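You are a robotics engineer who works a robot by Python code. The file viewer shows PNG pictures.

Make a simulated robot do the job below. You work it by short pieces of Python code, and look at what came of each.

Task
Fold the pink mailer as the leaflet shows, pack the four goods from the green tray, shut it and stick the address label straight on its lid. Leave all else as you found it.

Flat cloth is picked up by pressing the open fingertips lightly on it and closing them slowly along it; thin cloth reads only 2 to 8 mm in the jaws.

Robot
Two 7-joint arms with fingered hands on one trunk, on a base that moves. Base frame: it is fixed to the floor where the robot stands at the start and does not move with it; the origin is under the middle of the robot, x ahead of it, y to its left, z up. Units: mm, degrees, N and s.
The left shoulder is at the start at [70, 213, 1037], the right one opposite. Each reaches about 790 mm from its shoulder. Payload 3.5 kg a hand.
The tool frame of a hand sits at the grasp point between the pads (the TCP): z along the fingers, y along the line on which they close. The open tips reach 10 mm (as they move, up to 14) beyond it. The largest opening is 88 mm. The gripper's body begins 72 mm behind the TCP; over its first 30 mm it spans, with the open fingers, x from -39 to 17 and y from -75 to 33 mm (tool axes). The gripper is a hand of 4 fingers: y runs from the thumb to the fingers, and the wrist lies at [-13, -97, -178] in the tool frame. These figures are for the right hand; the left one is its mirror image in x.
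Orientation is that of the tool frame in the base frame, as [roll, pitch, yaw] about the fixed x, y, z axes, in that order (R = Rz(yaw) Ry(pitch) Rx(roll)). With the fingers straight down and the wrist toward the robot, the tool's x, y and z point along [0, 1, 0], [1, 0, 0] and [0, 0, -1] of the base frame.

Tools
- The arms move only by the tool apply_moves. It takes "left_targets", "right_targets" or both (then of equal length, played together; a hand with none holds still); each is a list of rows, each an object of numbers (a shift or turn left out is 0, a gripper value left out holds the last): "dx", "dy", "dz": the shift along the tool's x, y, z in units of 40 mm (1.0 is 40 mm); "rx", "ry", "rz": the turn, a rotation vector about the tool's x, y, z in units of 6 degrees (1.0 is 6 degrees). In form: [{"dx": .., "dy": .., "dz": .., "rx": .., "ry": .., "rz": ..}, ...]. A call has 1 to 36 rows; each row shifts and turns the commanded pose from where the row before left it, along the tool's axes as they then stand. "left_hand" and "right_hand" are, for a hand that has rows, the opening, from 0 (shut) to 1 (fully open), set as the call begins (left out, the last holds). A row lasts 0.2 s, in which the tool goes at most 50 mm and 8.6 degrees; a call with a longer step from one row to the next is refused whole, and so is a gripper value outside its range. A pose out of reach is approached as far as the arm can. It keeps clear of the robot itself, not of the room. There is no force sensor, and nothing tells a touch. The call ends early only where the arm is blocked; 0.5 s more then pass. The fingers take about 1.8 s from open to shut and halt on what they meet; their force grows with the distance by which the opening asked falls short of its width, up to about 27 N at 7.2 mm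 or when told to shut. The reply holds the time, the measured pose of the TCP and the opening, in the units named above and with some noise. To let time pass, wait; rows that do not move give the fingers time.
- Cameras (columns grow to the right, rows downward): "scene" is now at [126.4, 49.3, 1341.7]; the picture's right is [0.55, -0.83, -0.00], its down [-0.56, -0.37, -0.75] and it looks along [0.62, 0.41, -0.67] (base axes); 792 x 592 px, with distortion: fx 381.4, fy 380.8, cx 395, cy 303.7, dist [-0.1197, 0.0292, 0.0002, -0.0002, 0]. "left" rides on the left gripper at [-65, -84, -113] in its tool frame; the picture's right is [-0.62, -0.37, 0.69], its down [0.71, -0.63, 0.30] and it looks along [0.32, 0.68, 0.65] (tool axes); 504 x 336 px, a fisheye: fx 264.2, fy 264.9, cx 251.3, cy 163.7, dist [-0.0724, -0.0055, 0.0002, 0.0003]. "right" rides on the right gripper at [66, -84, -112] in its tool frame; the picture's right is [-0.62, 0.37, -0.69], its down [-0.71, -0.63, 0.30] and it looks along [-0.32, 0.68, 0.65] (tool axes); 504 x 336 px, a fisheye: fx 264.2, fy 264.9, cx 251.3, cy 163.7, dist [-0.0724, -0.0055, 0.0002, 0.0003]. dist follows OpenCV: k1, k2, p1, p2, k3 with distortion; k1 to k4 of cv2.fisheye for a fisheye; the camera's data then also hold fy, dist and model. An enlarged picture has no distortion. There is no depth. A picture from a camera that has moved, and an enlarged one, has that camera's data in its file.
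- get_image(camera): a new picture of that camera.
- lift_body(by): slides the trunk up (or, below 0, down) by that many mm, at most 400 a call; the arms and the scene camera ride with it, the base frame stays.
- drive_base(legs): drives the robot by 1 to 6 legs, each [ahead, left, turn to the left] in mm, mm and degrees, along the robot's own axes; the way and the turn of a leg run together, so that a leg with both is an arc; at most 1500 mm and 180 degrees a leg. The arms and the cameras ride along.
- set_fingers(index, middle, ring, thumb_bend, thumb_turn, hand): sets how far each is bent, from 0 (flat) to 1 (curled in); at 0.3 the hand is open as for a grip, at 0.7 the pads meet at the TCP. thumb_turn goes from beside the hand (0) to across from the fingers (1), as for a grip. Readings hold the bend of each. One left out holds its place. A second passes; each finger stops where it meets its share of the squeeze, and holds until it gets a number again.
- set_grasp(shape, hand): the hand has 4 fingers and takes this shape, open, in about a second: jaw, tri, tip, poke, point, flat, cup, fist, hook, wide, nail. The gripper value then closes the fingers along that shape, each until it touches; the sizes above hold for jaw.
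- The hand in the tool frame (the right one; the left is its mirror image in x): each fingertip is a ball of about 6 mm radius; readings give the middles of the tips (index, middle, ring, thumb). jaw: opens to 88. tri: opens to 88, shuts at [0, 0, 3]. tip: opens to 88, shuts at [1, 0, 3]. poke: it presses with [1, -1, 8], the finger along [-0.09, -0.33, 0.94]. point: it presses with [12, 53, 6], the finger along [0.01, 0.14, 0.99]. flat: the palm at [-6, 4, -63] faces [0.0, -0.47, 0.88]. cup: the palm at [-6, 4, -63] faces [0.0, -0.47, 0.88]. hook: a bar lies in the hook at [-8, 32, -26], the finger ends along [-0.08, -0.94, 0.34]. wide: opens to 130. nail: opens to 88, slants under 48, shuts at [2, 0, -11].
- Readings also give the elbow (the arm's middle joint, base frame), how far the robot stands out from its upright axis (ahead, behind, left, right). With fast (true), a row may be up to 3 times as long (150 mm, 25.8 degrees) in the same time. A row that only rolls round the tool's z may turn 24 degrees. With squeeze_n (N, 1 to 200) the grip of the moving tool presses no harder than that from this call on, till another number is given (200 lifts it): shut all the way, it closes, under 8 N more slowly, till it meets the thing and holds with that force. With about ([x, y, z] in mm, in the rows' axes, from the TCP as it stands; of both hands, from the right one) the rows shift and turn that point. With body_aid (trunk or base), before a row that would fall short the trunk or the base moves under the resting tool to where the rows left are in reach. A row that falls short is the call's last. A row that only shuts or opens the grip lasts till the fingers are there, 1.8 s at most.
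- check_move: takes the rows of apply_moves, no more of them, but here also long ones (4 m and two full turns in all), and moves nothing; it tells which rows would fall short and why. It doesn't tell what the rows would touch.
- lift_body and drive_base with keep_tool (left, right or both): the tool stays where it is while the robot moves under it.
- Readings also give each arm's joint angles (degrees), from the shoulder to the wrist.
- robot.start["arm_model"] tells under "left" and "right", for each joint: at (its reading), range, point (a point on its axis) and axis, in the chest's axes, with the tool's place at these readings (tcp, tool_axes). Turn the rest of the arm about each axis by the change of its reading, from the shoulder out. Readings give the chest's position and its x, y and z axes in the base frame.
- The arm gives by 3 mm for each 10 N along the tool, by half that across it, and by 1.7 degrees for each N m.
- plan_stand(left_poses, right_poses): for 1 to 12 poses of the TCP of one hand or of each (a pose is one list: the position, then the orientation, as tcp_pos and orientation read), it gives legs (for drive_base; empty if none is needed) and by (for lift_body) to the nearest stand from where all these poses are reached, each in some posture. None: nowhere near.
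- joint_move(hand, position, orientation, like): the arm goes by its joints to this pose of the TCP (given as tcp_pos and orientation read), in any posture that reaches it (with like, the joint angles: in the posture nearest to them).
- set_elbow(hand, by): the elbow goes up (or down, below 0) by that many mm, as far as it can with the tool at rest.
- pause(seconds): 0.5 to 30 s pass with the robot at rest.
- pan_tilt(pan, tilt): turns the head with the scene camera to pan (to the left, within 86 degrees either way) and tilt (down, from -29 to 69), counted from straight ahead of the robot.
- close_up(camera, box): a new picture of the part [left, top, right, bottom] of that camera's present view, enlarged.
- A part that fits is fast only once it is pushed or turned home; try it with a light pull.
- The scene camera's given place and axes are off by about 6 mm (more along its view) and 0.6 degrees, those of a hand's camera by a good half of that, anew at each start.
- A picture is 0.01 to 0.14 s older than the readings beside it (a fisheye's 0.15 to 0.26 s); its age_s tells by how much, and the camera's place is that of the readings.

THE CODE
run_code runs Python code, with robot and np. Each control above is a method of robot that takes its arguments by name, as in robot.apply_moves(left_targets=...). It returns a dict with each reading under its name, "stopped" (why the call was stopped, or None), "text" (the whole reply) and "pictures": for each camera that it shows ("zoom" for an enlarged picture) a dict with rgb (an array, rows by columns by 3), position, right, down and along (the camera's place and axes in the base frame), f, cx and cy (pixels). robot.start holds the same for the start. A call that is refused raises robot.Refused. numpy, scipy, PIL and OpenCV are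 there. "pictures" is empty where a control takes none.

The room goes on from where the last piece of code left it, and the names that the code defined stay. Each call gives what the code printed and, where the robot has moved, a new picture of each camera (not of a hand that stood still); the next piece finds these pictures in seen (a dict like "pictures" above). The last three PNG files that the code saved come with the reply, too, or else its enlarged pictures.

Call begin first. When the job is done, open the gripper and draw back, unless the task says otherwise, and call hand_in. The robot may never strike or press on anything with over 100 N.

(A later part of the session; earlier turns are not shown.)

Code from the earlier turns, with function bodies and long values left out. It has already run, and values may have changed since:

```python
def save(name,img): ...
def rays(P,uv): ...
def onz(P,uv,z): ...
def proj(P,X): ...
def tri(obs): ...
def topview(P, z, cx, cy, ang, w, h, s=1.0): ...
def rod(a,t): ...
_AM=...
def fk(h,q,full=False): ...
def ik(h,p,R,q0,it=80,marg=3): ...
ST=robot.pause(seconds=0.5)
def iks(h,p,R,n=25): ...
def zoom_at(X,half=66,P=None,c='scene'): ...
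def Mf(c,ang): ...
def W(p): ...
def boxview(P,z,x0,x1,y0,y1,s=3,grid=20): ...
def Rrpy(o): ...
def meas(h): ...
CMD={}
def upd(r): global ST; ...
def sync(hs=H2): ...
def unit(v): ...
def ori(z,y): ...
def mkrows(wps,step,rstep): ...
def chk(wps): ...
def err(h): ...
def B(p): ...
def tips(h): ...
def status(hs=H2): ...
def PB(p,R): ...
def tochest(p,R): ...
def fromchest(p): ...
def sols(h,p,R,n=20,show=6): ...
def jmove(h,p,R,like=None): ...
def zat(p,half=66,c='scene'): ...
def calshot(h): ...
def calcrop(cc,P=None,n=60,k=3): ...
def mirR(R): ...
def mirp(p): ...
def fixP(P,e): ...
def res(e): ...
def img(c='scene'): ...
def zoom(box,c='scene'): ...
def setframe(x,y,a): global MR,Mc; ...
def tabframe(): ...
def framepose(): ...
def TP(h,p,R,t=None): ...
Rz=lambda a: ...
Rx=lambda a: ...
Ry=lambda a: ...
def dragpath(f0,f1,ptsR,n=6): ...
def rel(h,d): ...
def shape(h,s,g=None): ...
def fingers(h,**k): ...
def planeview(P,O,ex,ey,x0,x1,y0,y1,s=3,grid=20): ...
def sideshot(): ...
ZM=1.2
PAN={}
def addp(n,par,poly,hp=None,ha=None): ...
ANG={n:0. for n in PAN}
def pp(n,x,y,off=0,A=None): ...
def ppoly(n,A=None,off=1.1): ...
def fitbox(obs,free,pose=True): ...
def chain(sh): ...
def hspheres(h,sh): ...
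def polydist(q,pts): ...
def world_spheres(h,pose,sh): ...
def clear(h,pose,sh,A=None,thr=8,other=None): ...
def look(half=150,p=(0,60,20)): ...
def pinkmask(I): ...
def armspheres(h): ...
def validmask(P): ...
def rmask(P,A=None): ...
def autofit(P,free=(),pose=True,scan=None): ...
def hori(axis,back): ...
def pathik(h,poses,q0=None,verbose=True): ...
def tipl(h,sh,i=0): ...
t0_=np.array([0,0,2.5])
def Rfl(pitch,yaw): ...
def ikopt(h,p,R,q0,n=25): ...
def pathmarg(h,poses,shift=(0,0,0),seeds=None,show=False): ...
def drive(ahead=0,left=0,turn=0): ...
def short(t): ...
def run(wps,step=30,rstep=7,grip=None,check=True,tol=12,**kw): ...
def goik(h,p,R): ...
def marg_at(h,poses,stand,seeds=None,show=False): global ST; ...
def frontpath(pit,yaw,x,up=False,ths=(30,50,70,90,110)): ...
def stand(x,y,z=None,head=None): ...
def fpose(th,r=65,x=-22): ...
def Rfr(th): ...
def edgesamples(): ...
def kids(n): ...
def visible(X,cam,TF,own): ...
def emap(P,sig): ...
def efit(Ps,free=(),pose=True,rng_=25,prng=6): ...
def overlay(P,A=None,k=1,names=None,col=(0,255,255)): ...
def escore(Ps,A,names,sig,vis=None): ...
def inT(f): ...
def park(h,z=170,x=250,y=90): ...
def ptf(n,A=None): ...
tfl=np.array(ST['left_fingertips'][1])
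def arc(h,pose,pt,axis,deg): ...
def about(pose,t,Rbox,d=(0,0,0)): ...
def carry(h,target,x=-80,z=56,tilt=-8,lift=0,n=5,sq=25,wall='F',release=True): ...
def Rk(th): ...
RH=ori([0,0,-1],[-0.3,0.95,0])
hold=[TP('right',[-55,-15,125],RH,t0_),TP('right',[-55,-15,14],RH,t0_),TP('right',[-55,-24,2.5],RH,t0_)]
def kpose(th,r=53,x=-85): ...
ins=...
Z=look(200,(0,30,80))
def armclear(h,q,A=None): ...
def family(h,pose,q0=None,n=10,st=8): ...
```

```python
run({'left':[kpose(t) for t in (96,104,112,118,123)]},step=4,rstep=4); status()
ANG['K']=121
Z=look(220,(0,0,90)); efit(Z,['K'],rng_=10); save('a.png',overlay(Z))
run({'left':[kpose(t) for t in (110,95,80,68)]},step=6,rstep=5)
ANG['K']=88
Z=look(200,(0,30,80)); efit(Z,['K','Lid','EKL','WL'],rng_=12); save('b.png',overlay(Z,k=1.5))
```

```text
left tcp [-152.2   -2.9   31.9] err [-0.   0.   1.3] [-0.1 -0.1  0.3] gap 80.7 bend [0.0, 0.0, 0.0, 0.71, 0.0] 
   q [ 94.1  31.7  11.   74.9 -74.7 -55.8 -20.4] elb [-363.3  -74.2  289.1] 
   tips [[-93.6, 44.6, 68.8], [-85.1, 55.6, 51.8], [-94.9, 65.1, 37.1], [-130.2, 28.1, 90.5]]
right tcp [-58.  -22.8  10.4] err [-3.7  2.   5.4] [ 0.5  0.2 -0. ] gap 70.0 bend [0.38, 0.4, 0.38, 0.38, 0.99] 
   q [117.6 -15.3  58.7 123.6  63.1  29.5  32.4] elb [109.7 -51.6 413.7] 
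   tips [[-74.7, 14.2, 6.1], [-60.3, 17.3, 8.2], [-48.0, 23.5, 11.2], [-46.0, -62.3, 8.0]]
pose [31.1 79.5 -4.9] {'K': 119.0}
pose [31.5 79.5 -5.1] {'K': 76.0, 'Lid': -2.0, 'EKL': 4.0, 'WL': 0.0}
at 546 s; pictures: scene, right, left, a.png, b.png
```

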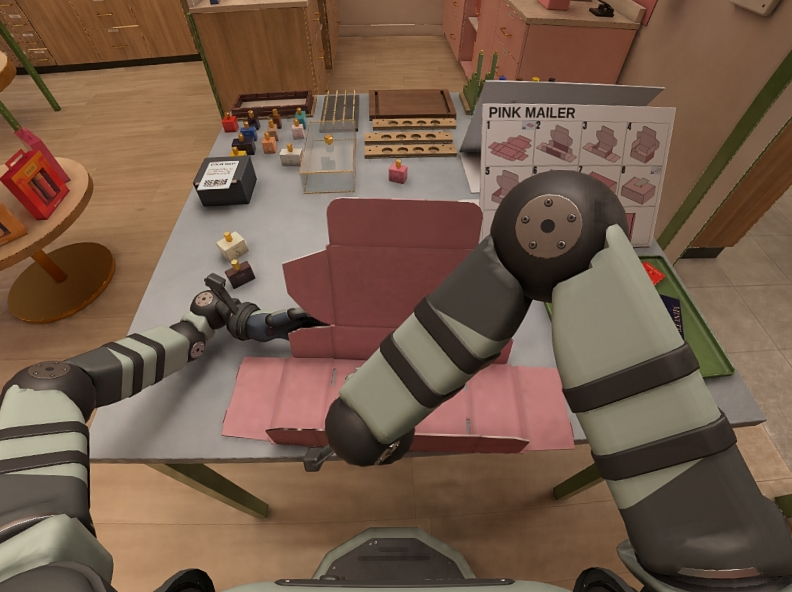

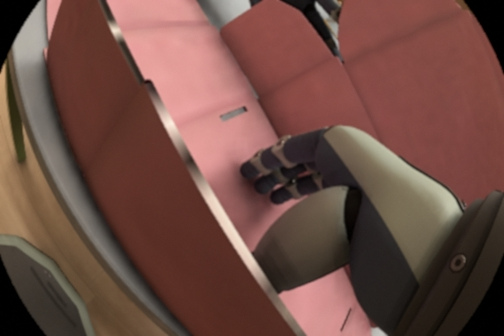

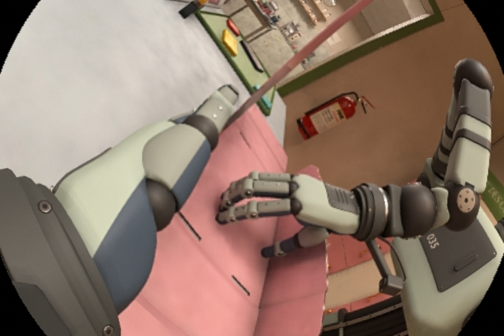

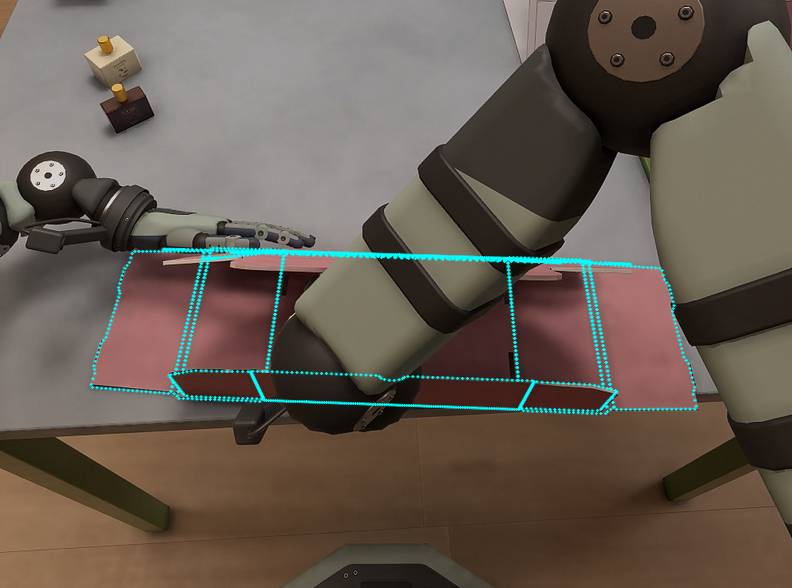

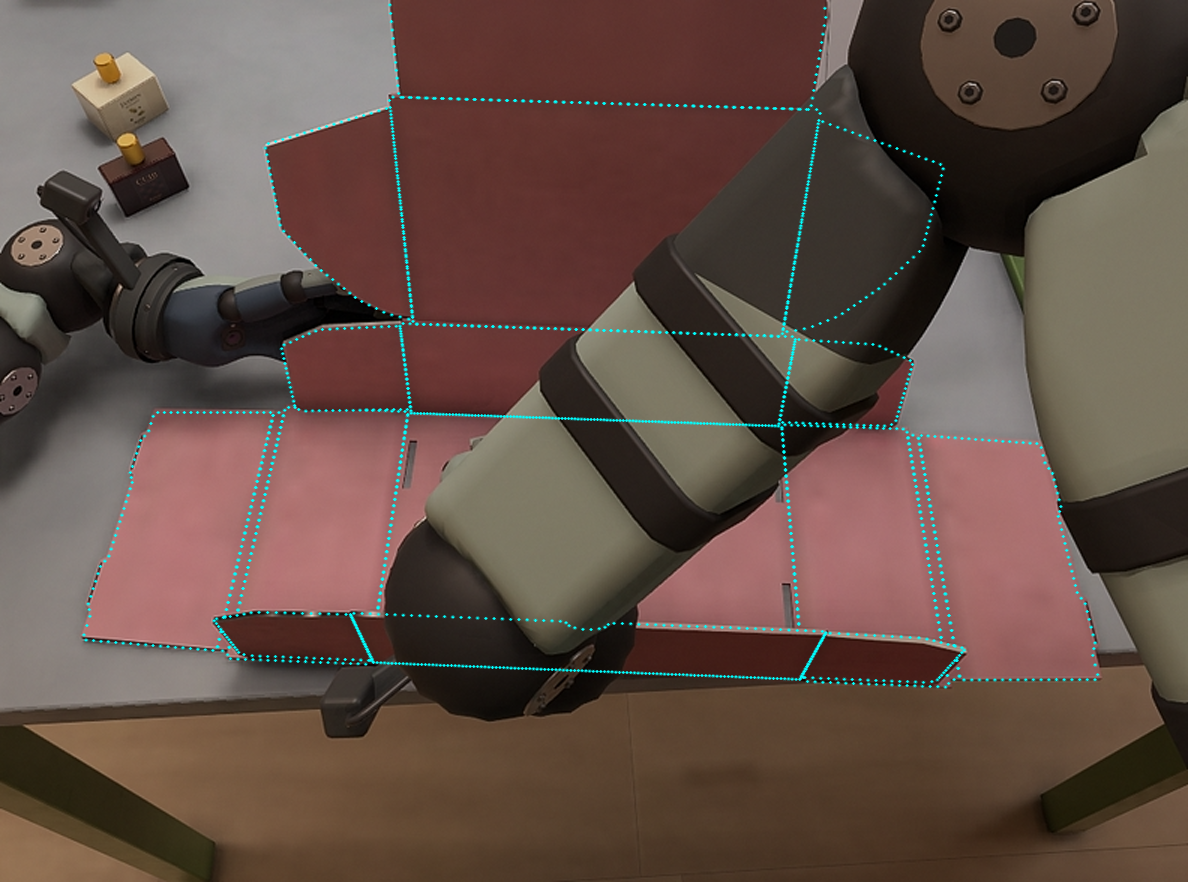

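```python
run({'right':[rel('right',[0,0,14])]}); run({'right':[CMD['right']]},grip={'right':0.6})
hold=[TP('right',[-55,-30,16],RH,t0_),TP('right',[-55,-30,2.5],RH,t0_)]
print(clear('right',hold[-1],0.6,{'K':130},thr=12))
run({'right':hold},step=4); status(['right'])
run({'left':[kpose(t) for t in (80,92,104,114,122,127,131)]},step=4,rstep=4); upd(robot.pause(seconds=3)); status()
ZL=img('left'); save('a.png',overlay(ZL,{'K':129},k=2))
run({'left':[kpose(t) for t in (120,110,100,92,84,74)]},step=2.5,rstep=2.5)
ANG['K']=86
Z=look(200,(0,30,80)); efit(Z,['K','Lid','EKL','WL'],rng_=14); save('b.png',overlay(Z,k=1.5))
```

```text
{'base': ('midtip', -6.3), 'F': ('th1', 3.7), 'K': ('ring1', 10.9), 'Lid': ('mcp', 4.5), 'T': ('wrist', 2.0), 'table': ('midtip', -4.0)}
right tcp [-56.8 -28.9  11.2] err [-1.8  1.1  6.2] [ 0.2 -0.  -0.1] gap 52.6 bend [0.47, 0.47, 0.46, 0.45, 1.0] 
   q [114.7 -14.4  61.2 124.5  67.6  30.5  33.2] elb [110.3 -44.8 404.1] 
   tips [[-71.8, 0.4, 8.8], [-57.4, 4.7, 8.3], [-44.6, 9.4, 11.5], [-45.1, -62.0, 8.0]]
left tcp [-151.8   -6.4   20.9] err [ 0.4 -0.1  1.7] [-0.2 -0.1  0.6] gap 0.1 bend [0.0, 0.0, 0.0, 0.33, 0.02] 
   q [ 98.5  30.8   4.5  82.7 -70.4 -49.5 -35.8] elb [-365.1  -65.6  307.7] 
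   tips [[-92.1, 36.1, 64.8], [-86.2, 50.6, 47.7], [-94.9, 60.6, 35.2], [-129.6, 17.6, 82.8]]
right tcp [-56.3 -28.4  11. ] err [-1.3  1.6  6. ] [ 0.3  0.1 -0.1] gap 52.0 bend [0.46, 0.47, 0.46, 0.47, 1.0] 
   q [114.8 -14.5  61.3 124.6  67.7  30.6  33.4] elb [110.6 -43.  402.3] 
   tips [[-71.3, 0.8, 8.7], [-57.3, 4.2, 8.5], [-44.1, 9.9, 11.3], [-44.6, -61.6, 7.7]]
pose [31.2 79.1 -4.9] {'K': 88.5, 'Lid': -1.0, 'EKL': -7.5, 'WL': -16.5}
at 566 s; pictures: scene, right, left, a.png, b.png
```

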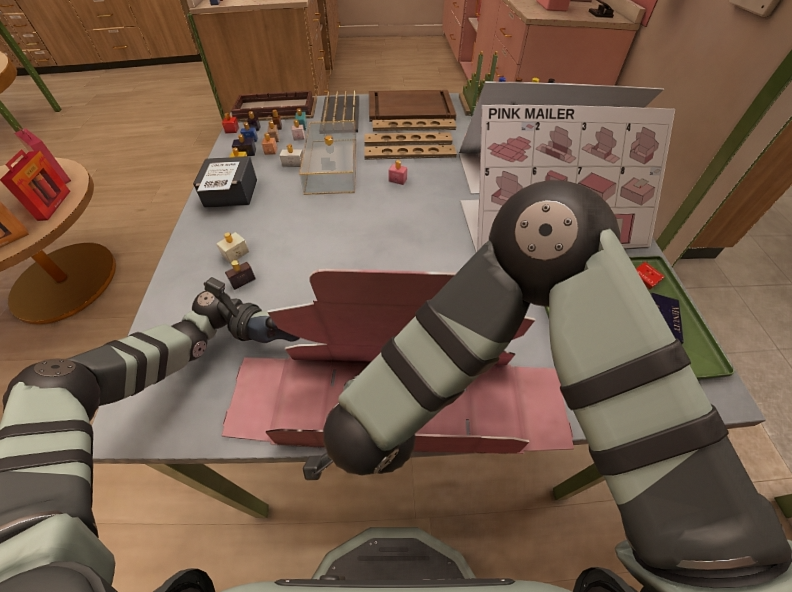

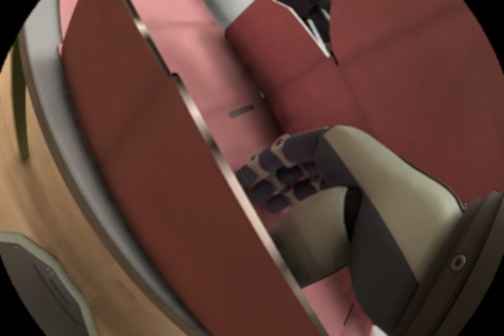

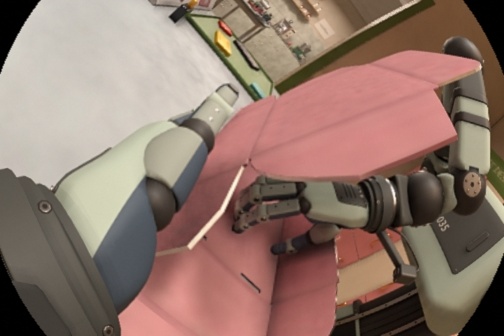

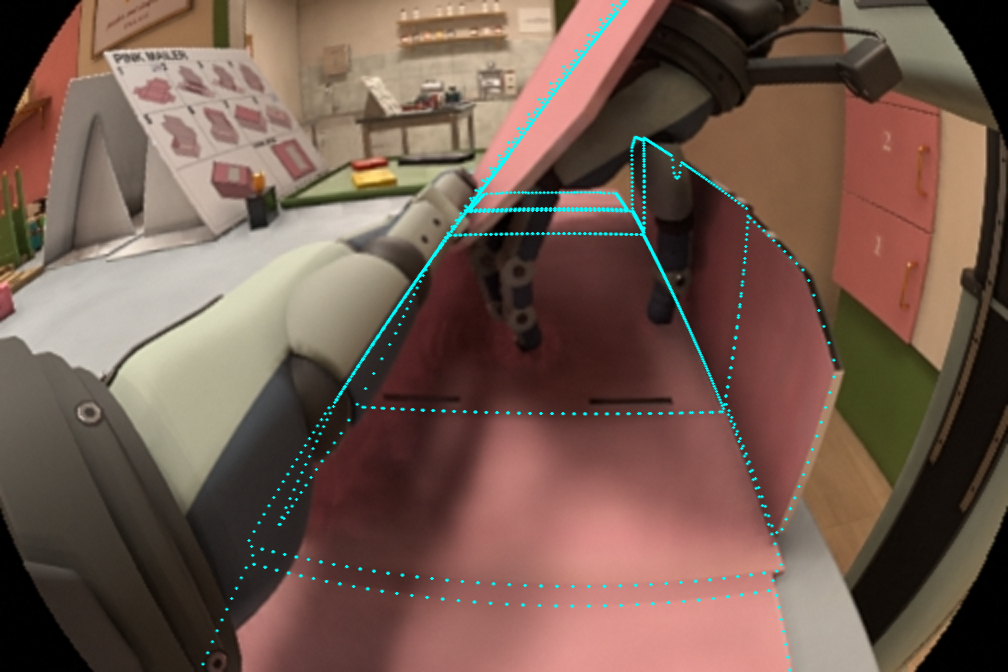

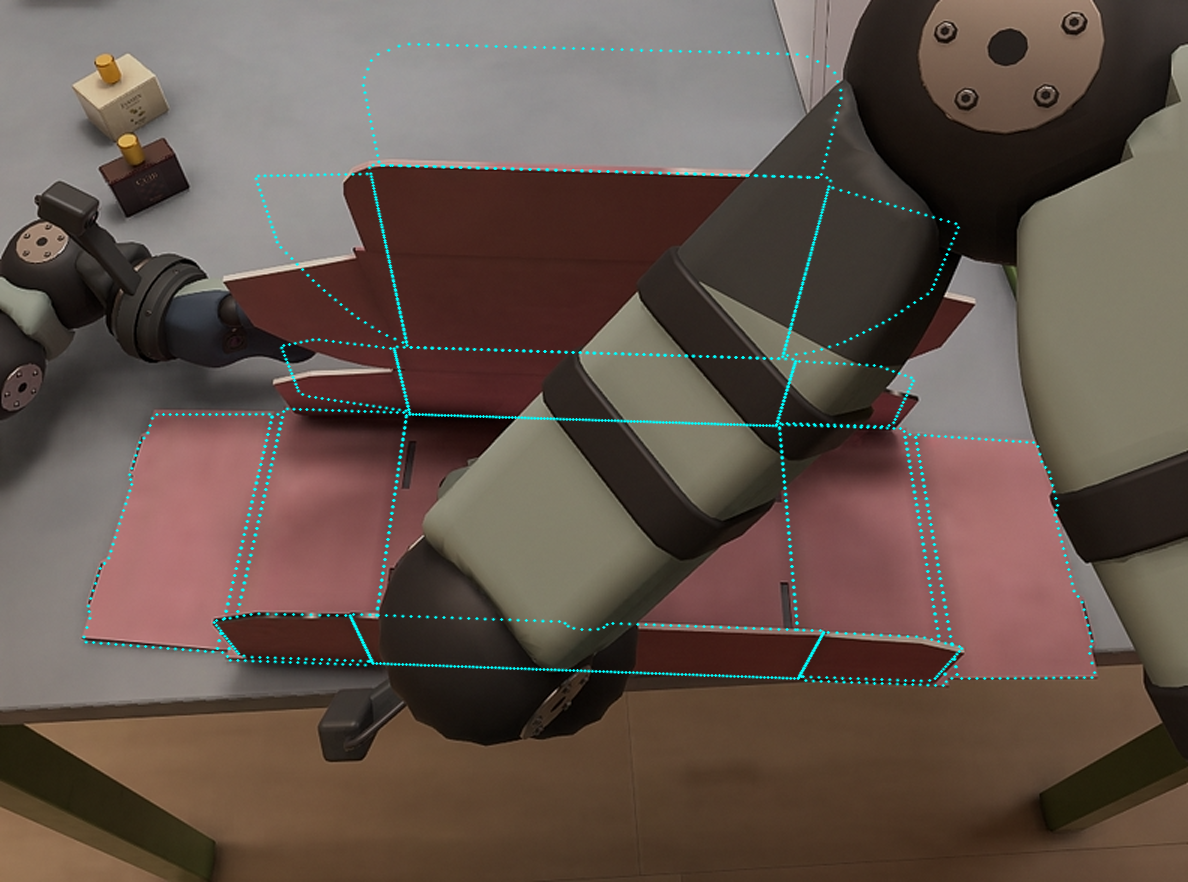

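```python
ANG.update(K=99,Lid=0,EKL=5,WL=3); efit(Z,['K','Lid','EKL','WL'],rng_=6,pose=False)
def Rside(h,pit=12,yaw=0):
    R=Rz(yaw)@Ry(pit)@hori([1,0,0],[0,1,0])
    return R if h=='left' else mirR(R)
w=[about(CMD['left'],tfl,Rz(3),[-60,0,0]),about(CMD['left'],tfl,Rz(8),[-125,-5,5]),TP('left',[-215,60,55],Rside('left'),tfl),TP('left',[-150,45,52],Rside('left'),tfl),TP('left',[-98,50,52],Rside('left'),tfl)]
for p in w: print(clear('left',p,'flat',thr=10,other=('right',CMD['right'],0.6)))
run({'left':w},step=15)
def pushK(th): 
    return TP('left',pp('K',-98,76.5+52,7.1,{'K':th}),Rside('left'),tfl)
print(clear('left',pushK(85),'flat',{'K':85},thr=6))
run({'left':[pushK(95),pushK(86)]},step=2.5); upd(robot.pause(seconds=1)); status(['left'])
run({'left':[pushK(100),w[-1]]},step=4)
ANG['K']=88
Z=look(200,(0,30,80)); efit(Z,['K','Lid','EKL','WL'],rng_=8); save('b.png',overlay(Z,k=1.5))
```

```text
pose [31.2 79.1 -4.9] {'K': 101.0, 'Lid': -1.0, 'EKL': 1.5, 'WL': 3.0}
{}
{}
{}
{}
{'K': ('midtip', 9.4)}
{'K': ('midtip', 0.2), 'EKL': ('ringtip', 2.8)}
left tcp [-136.3   -7.1   71.6] err [-0.2  0.7  0.7] [-0.1 -0.   0.1] gap 0.1 bend [0.0, 0.0, 0.0, 0.32, 0.0] 
   q [105.2  42.3   8.   99.6 -57.6 -41.6  -8.3] elb [-411.5 -101.4  331. ] 
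   tips [[-102.3, 71.1, 75.6], [-98.1, 73.7, 53.9], [-109.3, 70.8, 37.7], [-133.0, 55.8, 105.0]]
pose [32.  78.8 -4.9] {'K': 87.5, 'Lid': 0.0, 'EKL': 4.0, 'WL': 2.5}
at 577 s; pictures: scene, left, b.png
```

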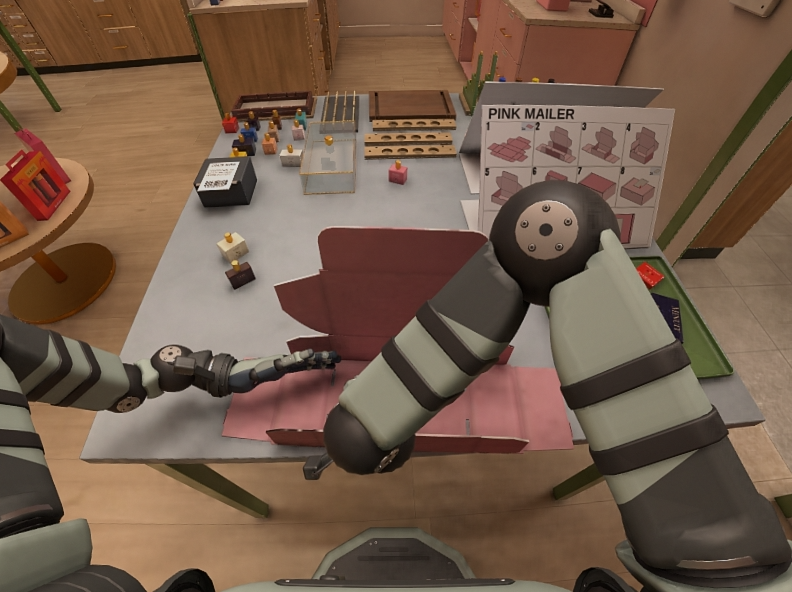

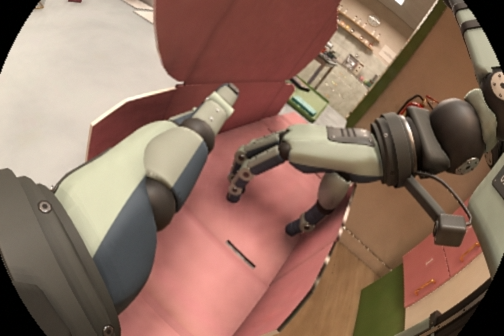

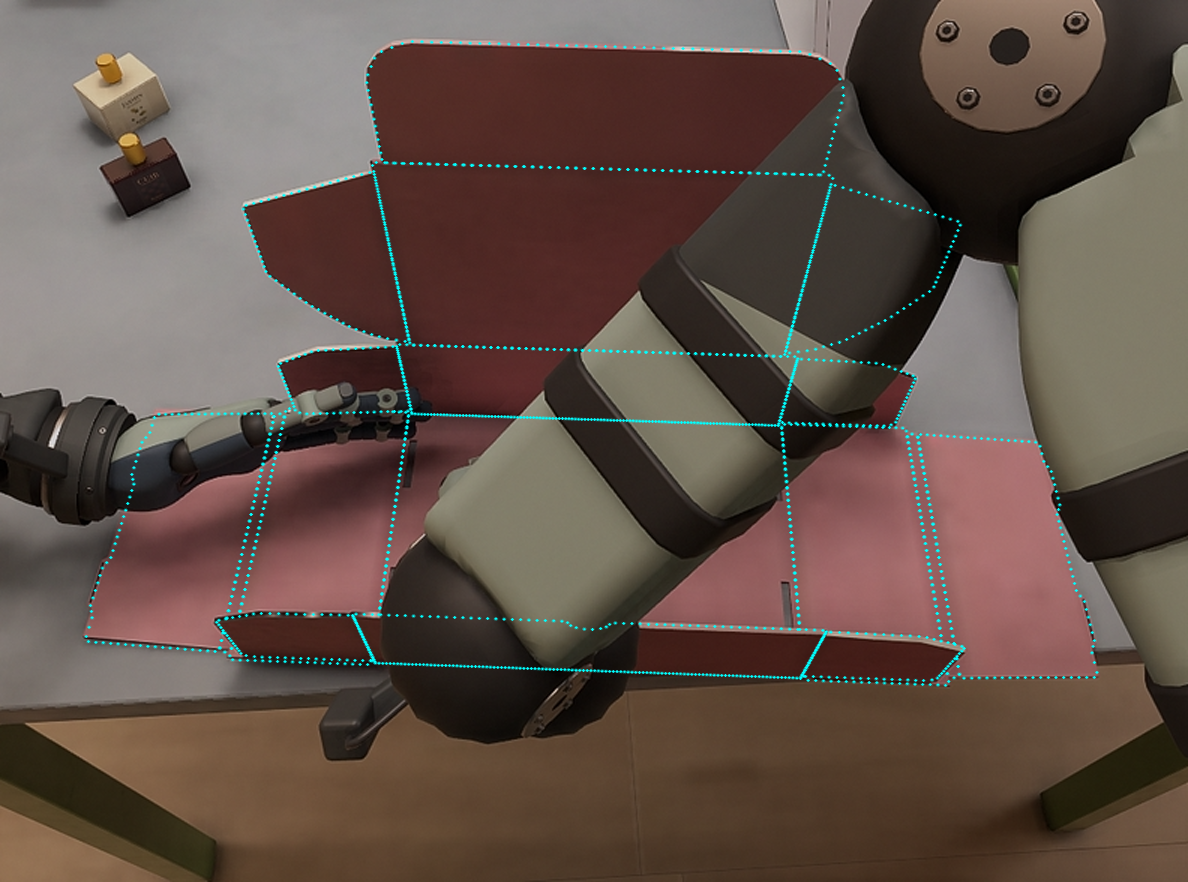

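```python
run({'left':[TP('left',[-225,45,45],Rside('left'),tfl)]},step=20)
run({'right':[rel('right',[0,0,20]),TP('right',[-20,-10,110],RH,t0_)]},step=15)
RS=ori([0,0,-1],[-1,0.1,0])
hold=[TP('right',[5,-12,110],RS,t0_),TP('right',[5,-12,14],RS,t0_),TP('right',[5,-12,4],RS,t0_)]
print([clear('right',p,'open',thr=15) for p in hold],short(chk({'right':hold})))
run({'right':hold[:1]},grip={'right':1}); run({'right':hold[1:2]},step=15); run({'right':hold[2:]},step=4); status(['right']); print(armclear('right',ST['right_joint angles']))
def earpose(h,n,th,r=56,z=34,off=-7.3,yaw=0):
    s=1 if h=='right' else -1; sy=1 if 'K' in n else -1
    return TP(h,pp(n,s*(115.5+r),sy*(76.5+z),off,{n:th}),Rside(h,12,yaw),TFL[h])
TFL={'left':tfl,'right':tfl*[-1,1,1]}
for n in ('EKL','EFL'):
  for th in (-15,0,30,60,90,120):
    yw=np.interp(th,[0,60],[-15,0]) if n=='EKL' else np.interp(th,[0,60],[8,0])
    print(n,th,clear('left',earpose('left',n,th,yaw=yw),'flat',{n:max(th,0)},thr=6,other=('right',hold[-1],'open')))
```

```text
[{}, {'base': ('midtip', 5.2), 'table': ('midtip', 7.5)}, {'base': ('midtip', -4.8), 'table': ('midtip', -2.5)}] every row is in reach
right tcp [  3.8 -11.1  10.2] err [-1.2  0.9  3.7] [ 0.4  0.7 -0.3] gap 86.1 bend [0.31, 0.31, 0.3, 0.33, 0.97] 
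   q [101.7  34.3  63.4 124.1  30.3   5.6 -88.1] elb [350.7 -38.7 326. ] 
   tips [[-45.6, -10.3, 9.3], [-44.8, 2.2, 7.7], [-43.8, 16.6, 9.7], [53.3, -16.4, 8.6]]
(58, 'Lid')
EKL -15 {}
EKL 0 {'EKL': ('idxtip', -7.0)}
EKL 30 {'EKL': ('idxtip', -4.8)}
EKL 60 {'EKL': ('idxtip', -1.5)}
EKL 90 {'EKL': ('midtip', 0.3)}
EKL 120 {'EKL': ('midtip', 0.4)}
EFL -15 {}
EFL 0 {'EFL': ('midtip', 0.4)}
EFL 30 {'EFL': ('midtip', 0.4)}
EFL 60 {'EFL': ('midtip', 0.4)}
EFL 90 {'EFL': ('midtip', 0.3)}
EFL 120 {'EFL': ('idxtip', -1.3)}
at 587 s; pictures: scene, right, left
```

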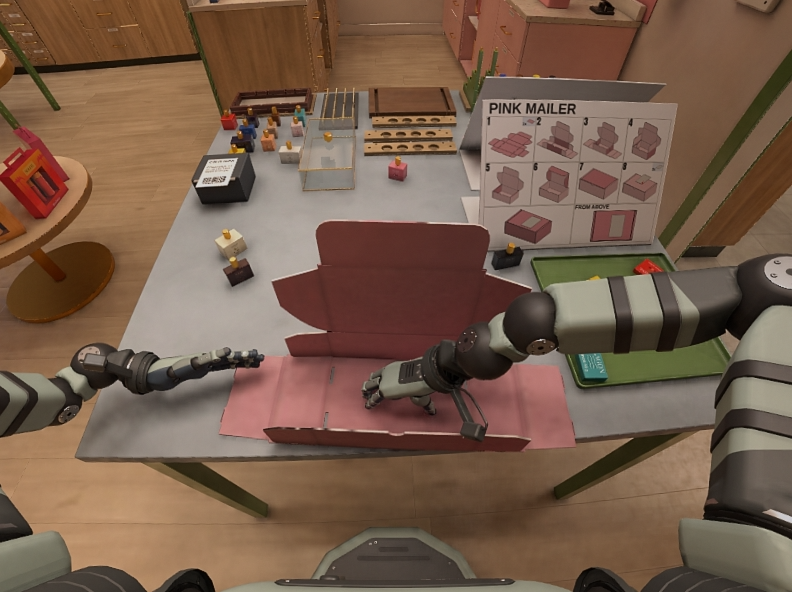

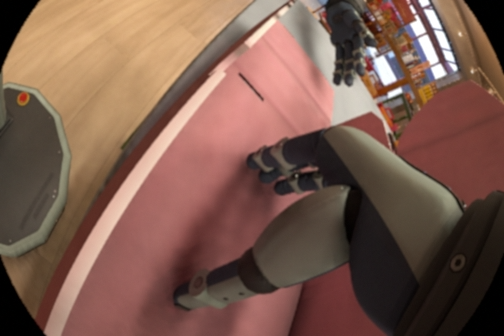

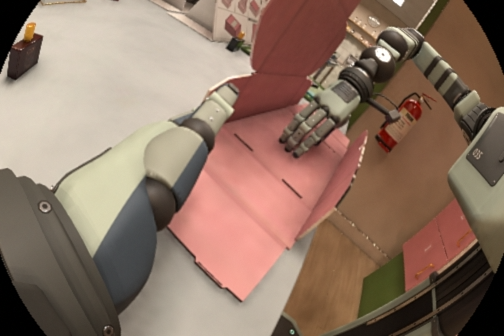

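```python
def earyaw(n,th): return np.interp(th,[0,60],[-15,0]) if 'K' in n else np.interp(th,[0,60],[8,0])
def foldear(h,n,top=120,start=-18,back=70,dwell=2):
    s=1 if h=='right' else -1
    P_=lambda th,**k: earpose(h,n,th,yaw=earyaw(n,th),**k)
    if start<30: pre=[P_(start,r=100),P_(start)]
    else: pre=[P_(start)]
    fw=[P_(t) for t in np.linspace(max(start,0),top,9)]; bw=[P_(t) for t in np.linspace(top,back,5)[1:]]
    t=chk({h:pre+fw})
    if 'fall short' in t: raise RuntimeError(short(t))
    run({h:pre},step=15); run({h:fw},step=5); upd(robot.pause(seconds=dwell))
    Z=look(110,(s*110,0,40)); 
    run({h:bw},step=3); return Z
Z1=foldear('left','EKL')
run({'left':[rel('left',[-40,-10,0])]},step=15)
Z=look(110,(-110,0,40)); ANG['EKL']=120; efit(Z1,['EKL'],rng_=15,pose=False); save('a.png',overlay(Z1))
ANG['EKL']=88; efit(Z,['K','EKL'],rng_=15); save('b.png',overlay(Z,k=1.5))
```

```text
pose [32.  78.8 -4.9] {'EKL': 118.0}
pose [43.8 76.5 -4. ] {'K': 93.5, 'EKL': 79.0}
at 608 s; pictures: scene, right, left, a.png, b.png
```

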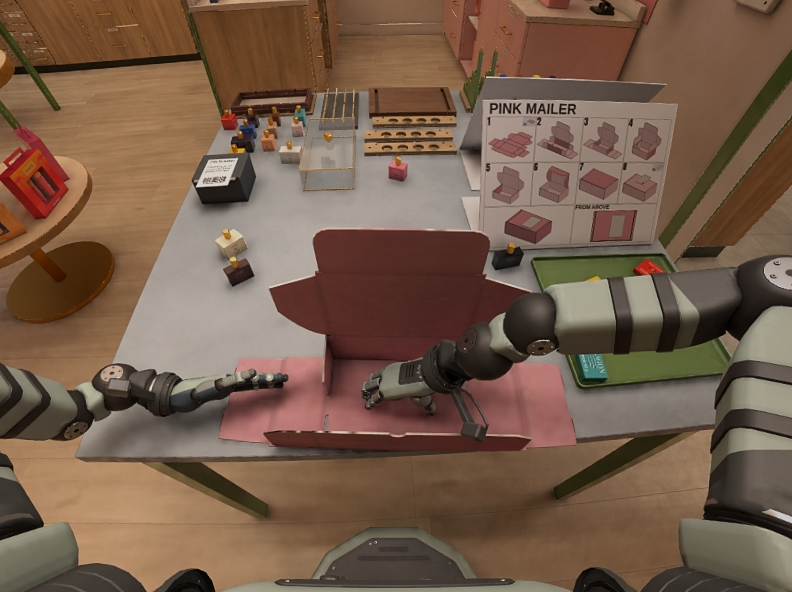

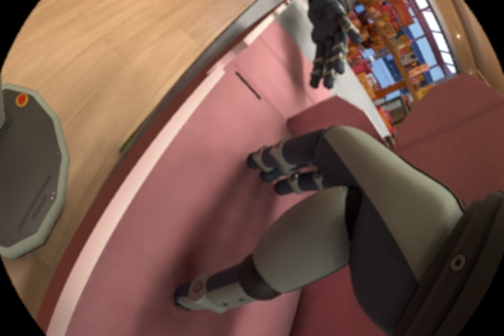

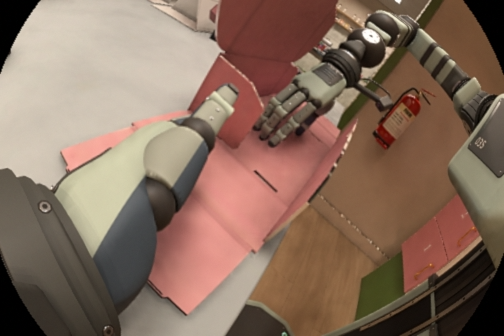

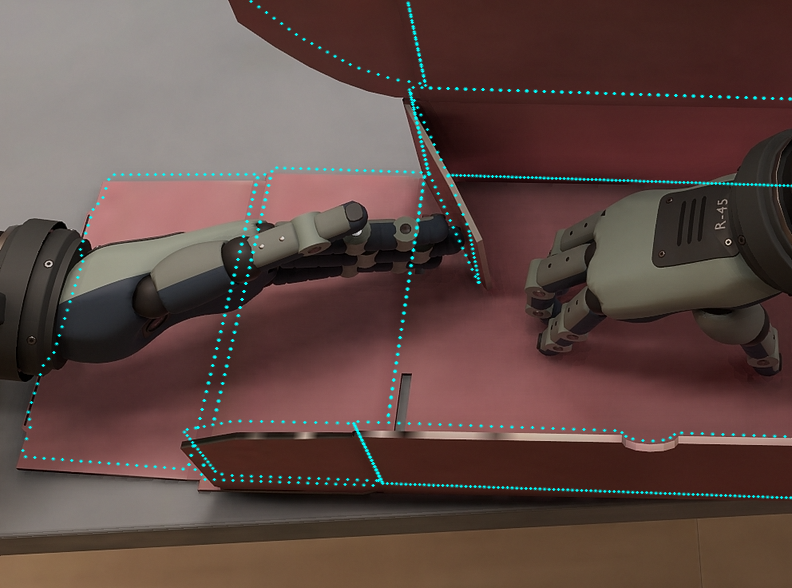

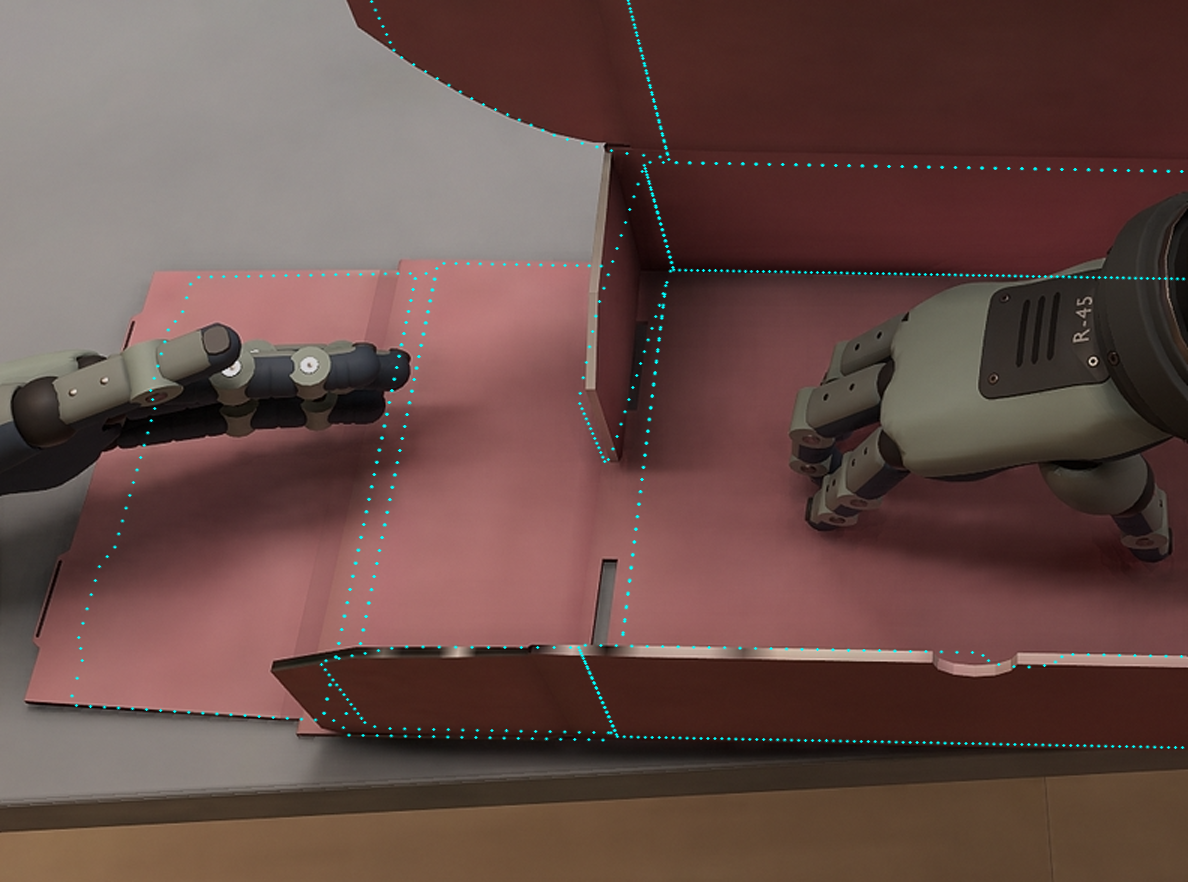

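```python
setframe(32,77,-4.2); ANG.update(K=89,EKL=90)
Zw=look(200,(0,30,80)); efit([Zw,Z],['K','EKL','F'],rng_=8,prng=2); save('a.png',overlay(Z))
run({'left':[TP('left',[-225,-20,40],Rside('left'),tfl),earpose('left','EFL',-18,r=100,yaw=8)]},step=20)
Z1=foldear('left','EFL')
run({'left':[rel('left',[-45,0,0])]},step=15)
Z=look(110,(-110,0,40)); Zw=look(200,(0,30,80)); ANG['EFL']=88; efit([Zw,Z],['K','F','EKL','EFL'],rng_=10,prng=2); save('b.png',overlay(Z,k=1.5))
```

```text
pose [31.3 77.1 -3.9] {'K': 90.0, 'EKL': 94.0, 'F': 91.0}
pose [32.3 79.8 -5.3] {'K': 90.0, 'F': 89.5, 'EKL': 94.0, 'EFL': 92.0}
at 634 s; pictures: scene, right, left, a.png, b.png
```

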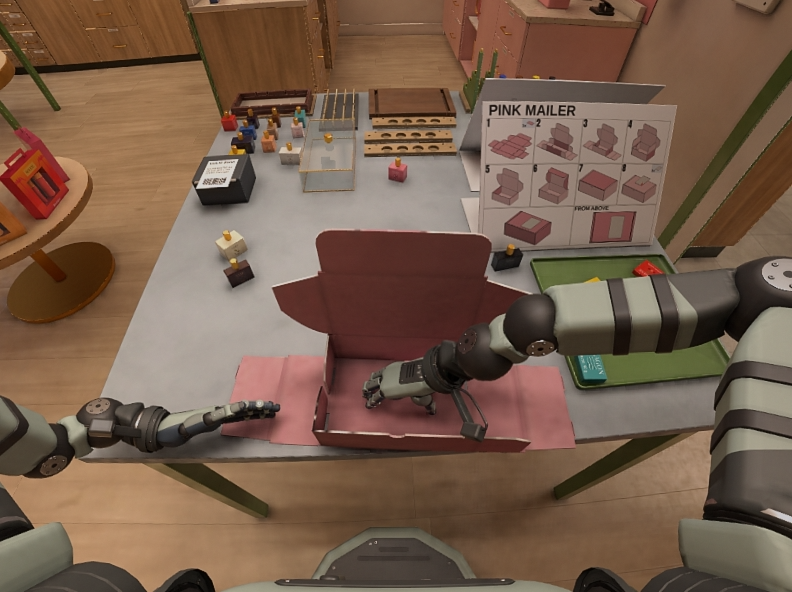

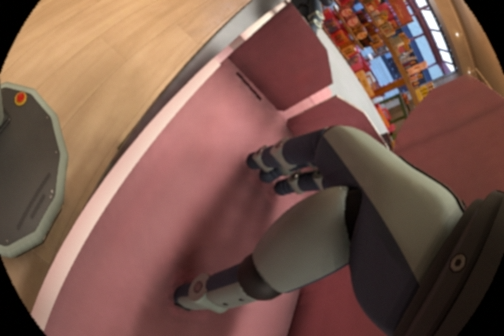

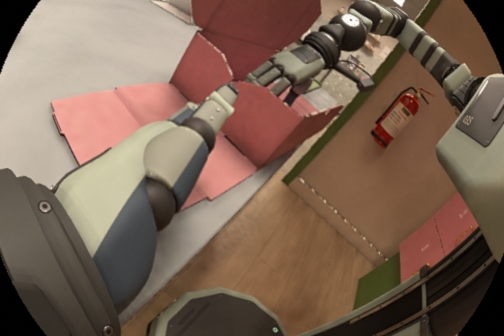

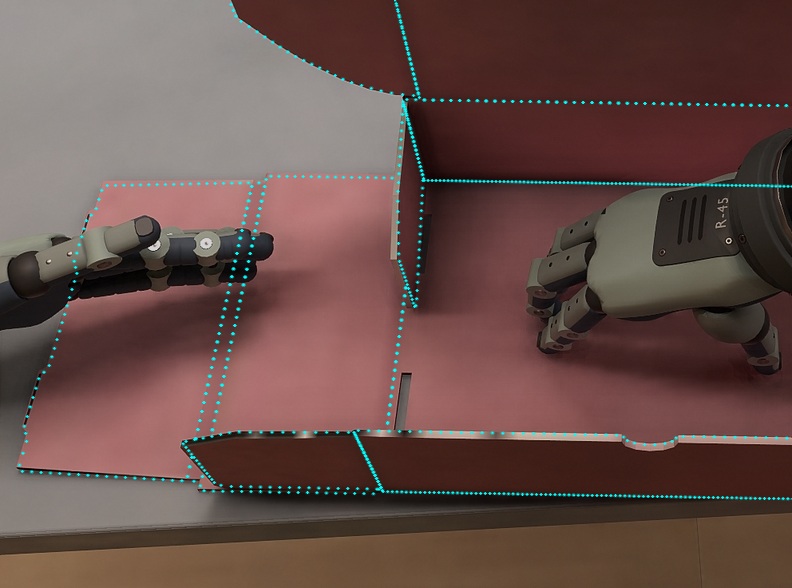

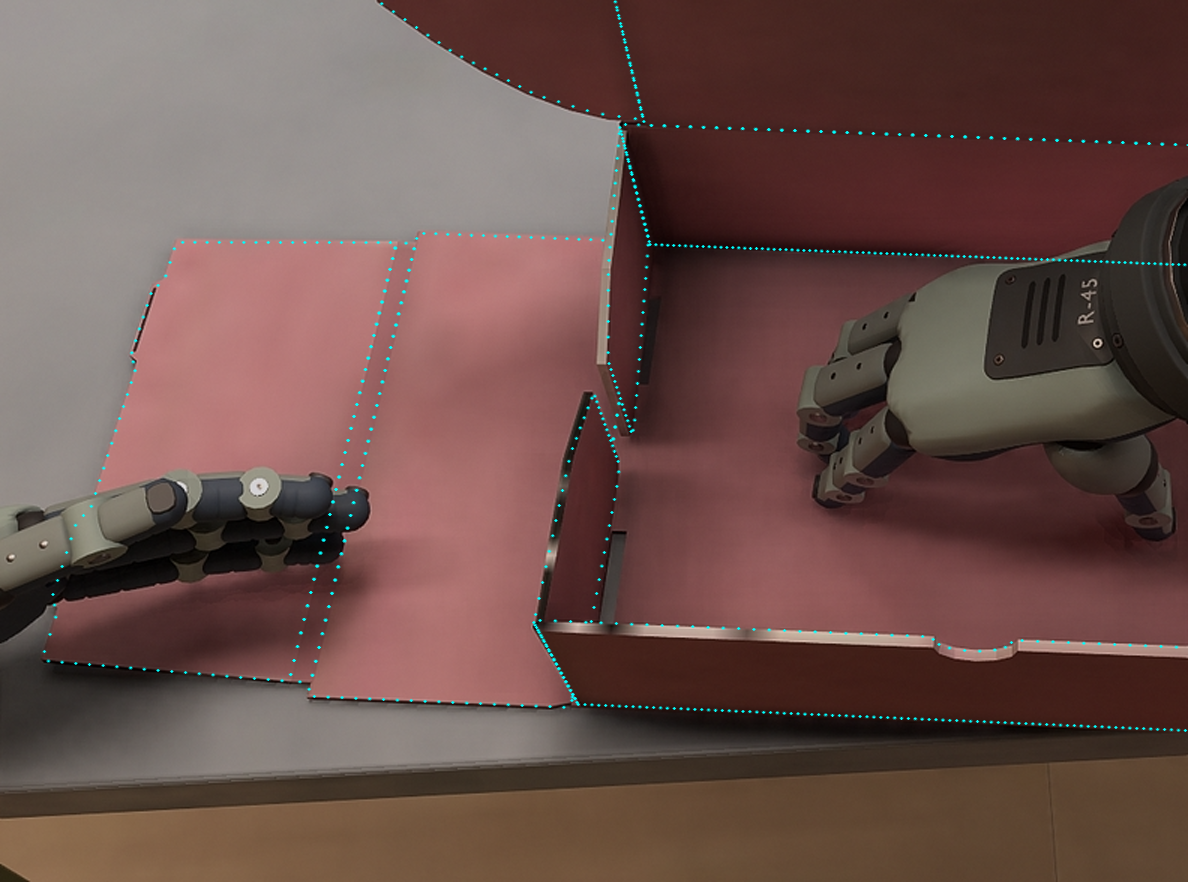

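```python
ANG.update(EKL=92,EFL=91)
run({'left':[rel('left',[-50,0,20]),rel('left',[-60,30,110])]})
run({'right':[rel('right',[0,0,20]),rel('right',[0,0,115])]},step=15); run({'right':[PB([240,0,150],RS)]})
shape('right','flat'); shape('left','jaw',1)
RSL=mirR(RS)
holdL=[TP('left',[-200,0,150],RSL,t0_),TP('left',[-5,-12,115],RSL,t0_),TP('left',[-5,-12,14],RSL,t0_),TP('left',[-5,-12,4],RSL,t0_)]
print([clear('left',p,'open',thr=12) for p in holdL],short(chk({'left':holdL})))
upd(robot.pause(seconds=1)); TFL['right']=np.array(ST['right_fingertips'][1]); print(ST['right_fingertips'])
def earpose(h,n,th,r=56,z=34,off=-7.3,yaw=0):
    s=1 if h=='right' else -1; sy=1 if 'K' in n else -1
    return TP(h,pp(n,s*(115.5+r),sy*(76.5+z),off,{n:th}),Rside(h,12 if s<0 else 20,yaw),TFL[h])
for n in ('EKR','EFR'):
  for th,r in ((-18,100),(-18,56),(30,56),(90,56),(120,56)):
    print(n,th,clear('right',earpose('right',n,th,r=r,yaw=earyaw(n,th)),'flat',{n:max(th,0)},thr=6,other=('left',holdL[-1],'open')))
pr=[TP('right',[220,90,110],Rside('right',25,-10),TFL['right']),earpose('right','EKR',-18,r=100,yaw=-15)]
print(short(chk({'right':pr+[earpose('right','EKR',t,yaw=earyaw('EKR',t)) for t in (0,60,120)]})))
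```

```text
[{}, {}, {'base': ('midtip', 5.2), 'table': ('midtip', 7.5)}, {'base': ('midtip', -4.8), 'table': ('midtip', -2.5)}] every row is in reach
[[8.8, 79.2, -18.4], [-9.0, 88.8, -17.1], [-27.8, 83.1, -20.4], [34.4, 46.7, -40.2]]
EKR -18 {'tray': ('palm', 14.7)}
EKR -18 {'tray': ('palm', 21.4)}
EKR 30 {'EKR': ('idxtip', -6.7), 'tray': ('palm', 21.9)}
EKR 90 {'EKR': ('idxtip', -0.8)}
EKR 120 {'EKR': ('midtip', -0.4)}
EFR -18 {}
EFR -18 {}
EFR 30 {'EFR': ('midtip', 0.1)}
EFR 90 {'EFR': ('idxtip', -0.8)}
EFR 120 {'EFR': ('idxtip', -4.5)}
every row is in reach
at 646 s; pictures: scene, right, left
```

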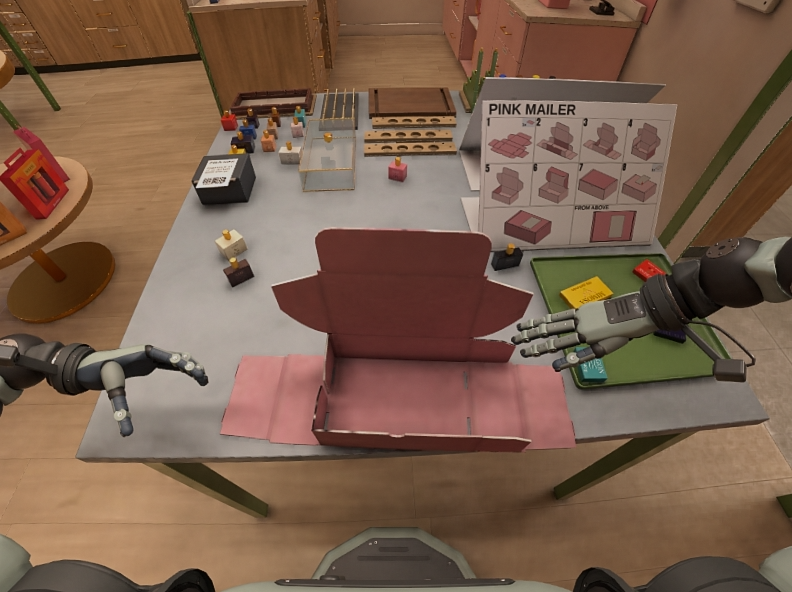

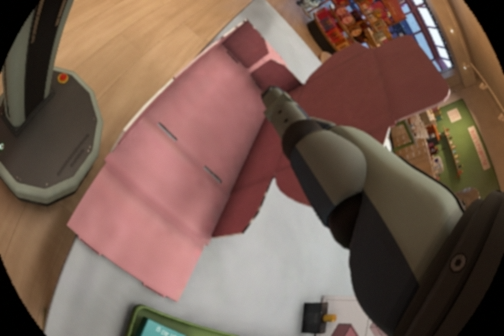

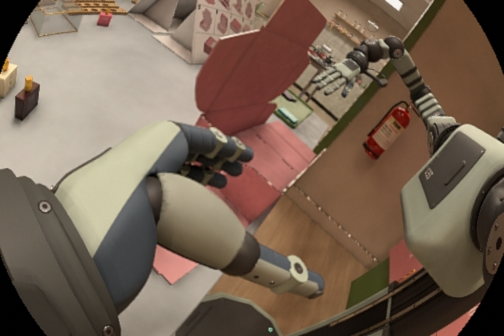

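```python
run({'left':holdL[:2]}); run({'left':holdL[2:3]},step=15); run({'left':holdL[3:]},step=4); status(['left'])
run({'right':[TP('right',[225,10,140],Rside('right',25,-10),TFL['right'])]+pr[:1]})
Z1=foldear('right','EKR',top=118)
run({'right':[rel('right',[40,-10,0]),TP('right',[225,-20,42],Rside('right',20),TFL['right']),earpose('right','EFR',-18,r=100,yaw=8)]},step=15)
ANG['EKR']=90
Zw=look(200,(0,30,80)); efit([Zw],['K','EKR'],rng_=8,prng=2)
Z1=foldear('right','EFR',top=117)
run({'right':[rel('right',[50,0,5])]},step=15)
Z=look(110,(110,0,40)); Zw=look(200,(0,30,80)); ANG['EFR']=90; efit([Zw,Z],['K','F','EKR','EFR'],rng_=10,prng=2); save('b.png',overlay(Z,k=1.5))
```

```text
left tcp [ -3.3 -12.2  11.2] err [ 1.7 -0.2  4.7] [ 0.2 -0.5  0.2] gap 84.8 bend [0.32, 0.3, 0.3, 0.29, 0.97] 
   q [131.2  -8.8  10.  121.  -34.    2.2 -71.2] elb [-167.7  -78.5  460.6] 
   tips [[45.9, -12.3, 9.8], [45.6, 1.5, 8.4], [43.9, 16.5, 11.4], [-53.9, -18.8, 9.8]]
pose [33.7 80.1 -5.1] {'K': 90.5, 'EKR': 89.0}
pose [33.7 80.1 -5.1] {'K': 90.5, 'F': 89.0, 'EKR': 89.0, 'EFR': 83.5}
at 692 s; pictures: scene, right, left, b.png
```

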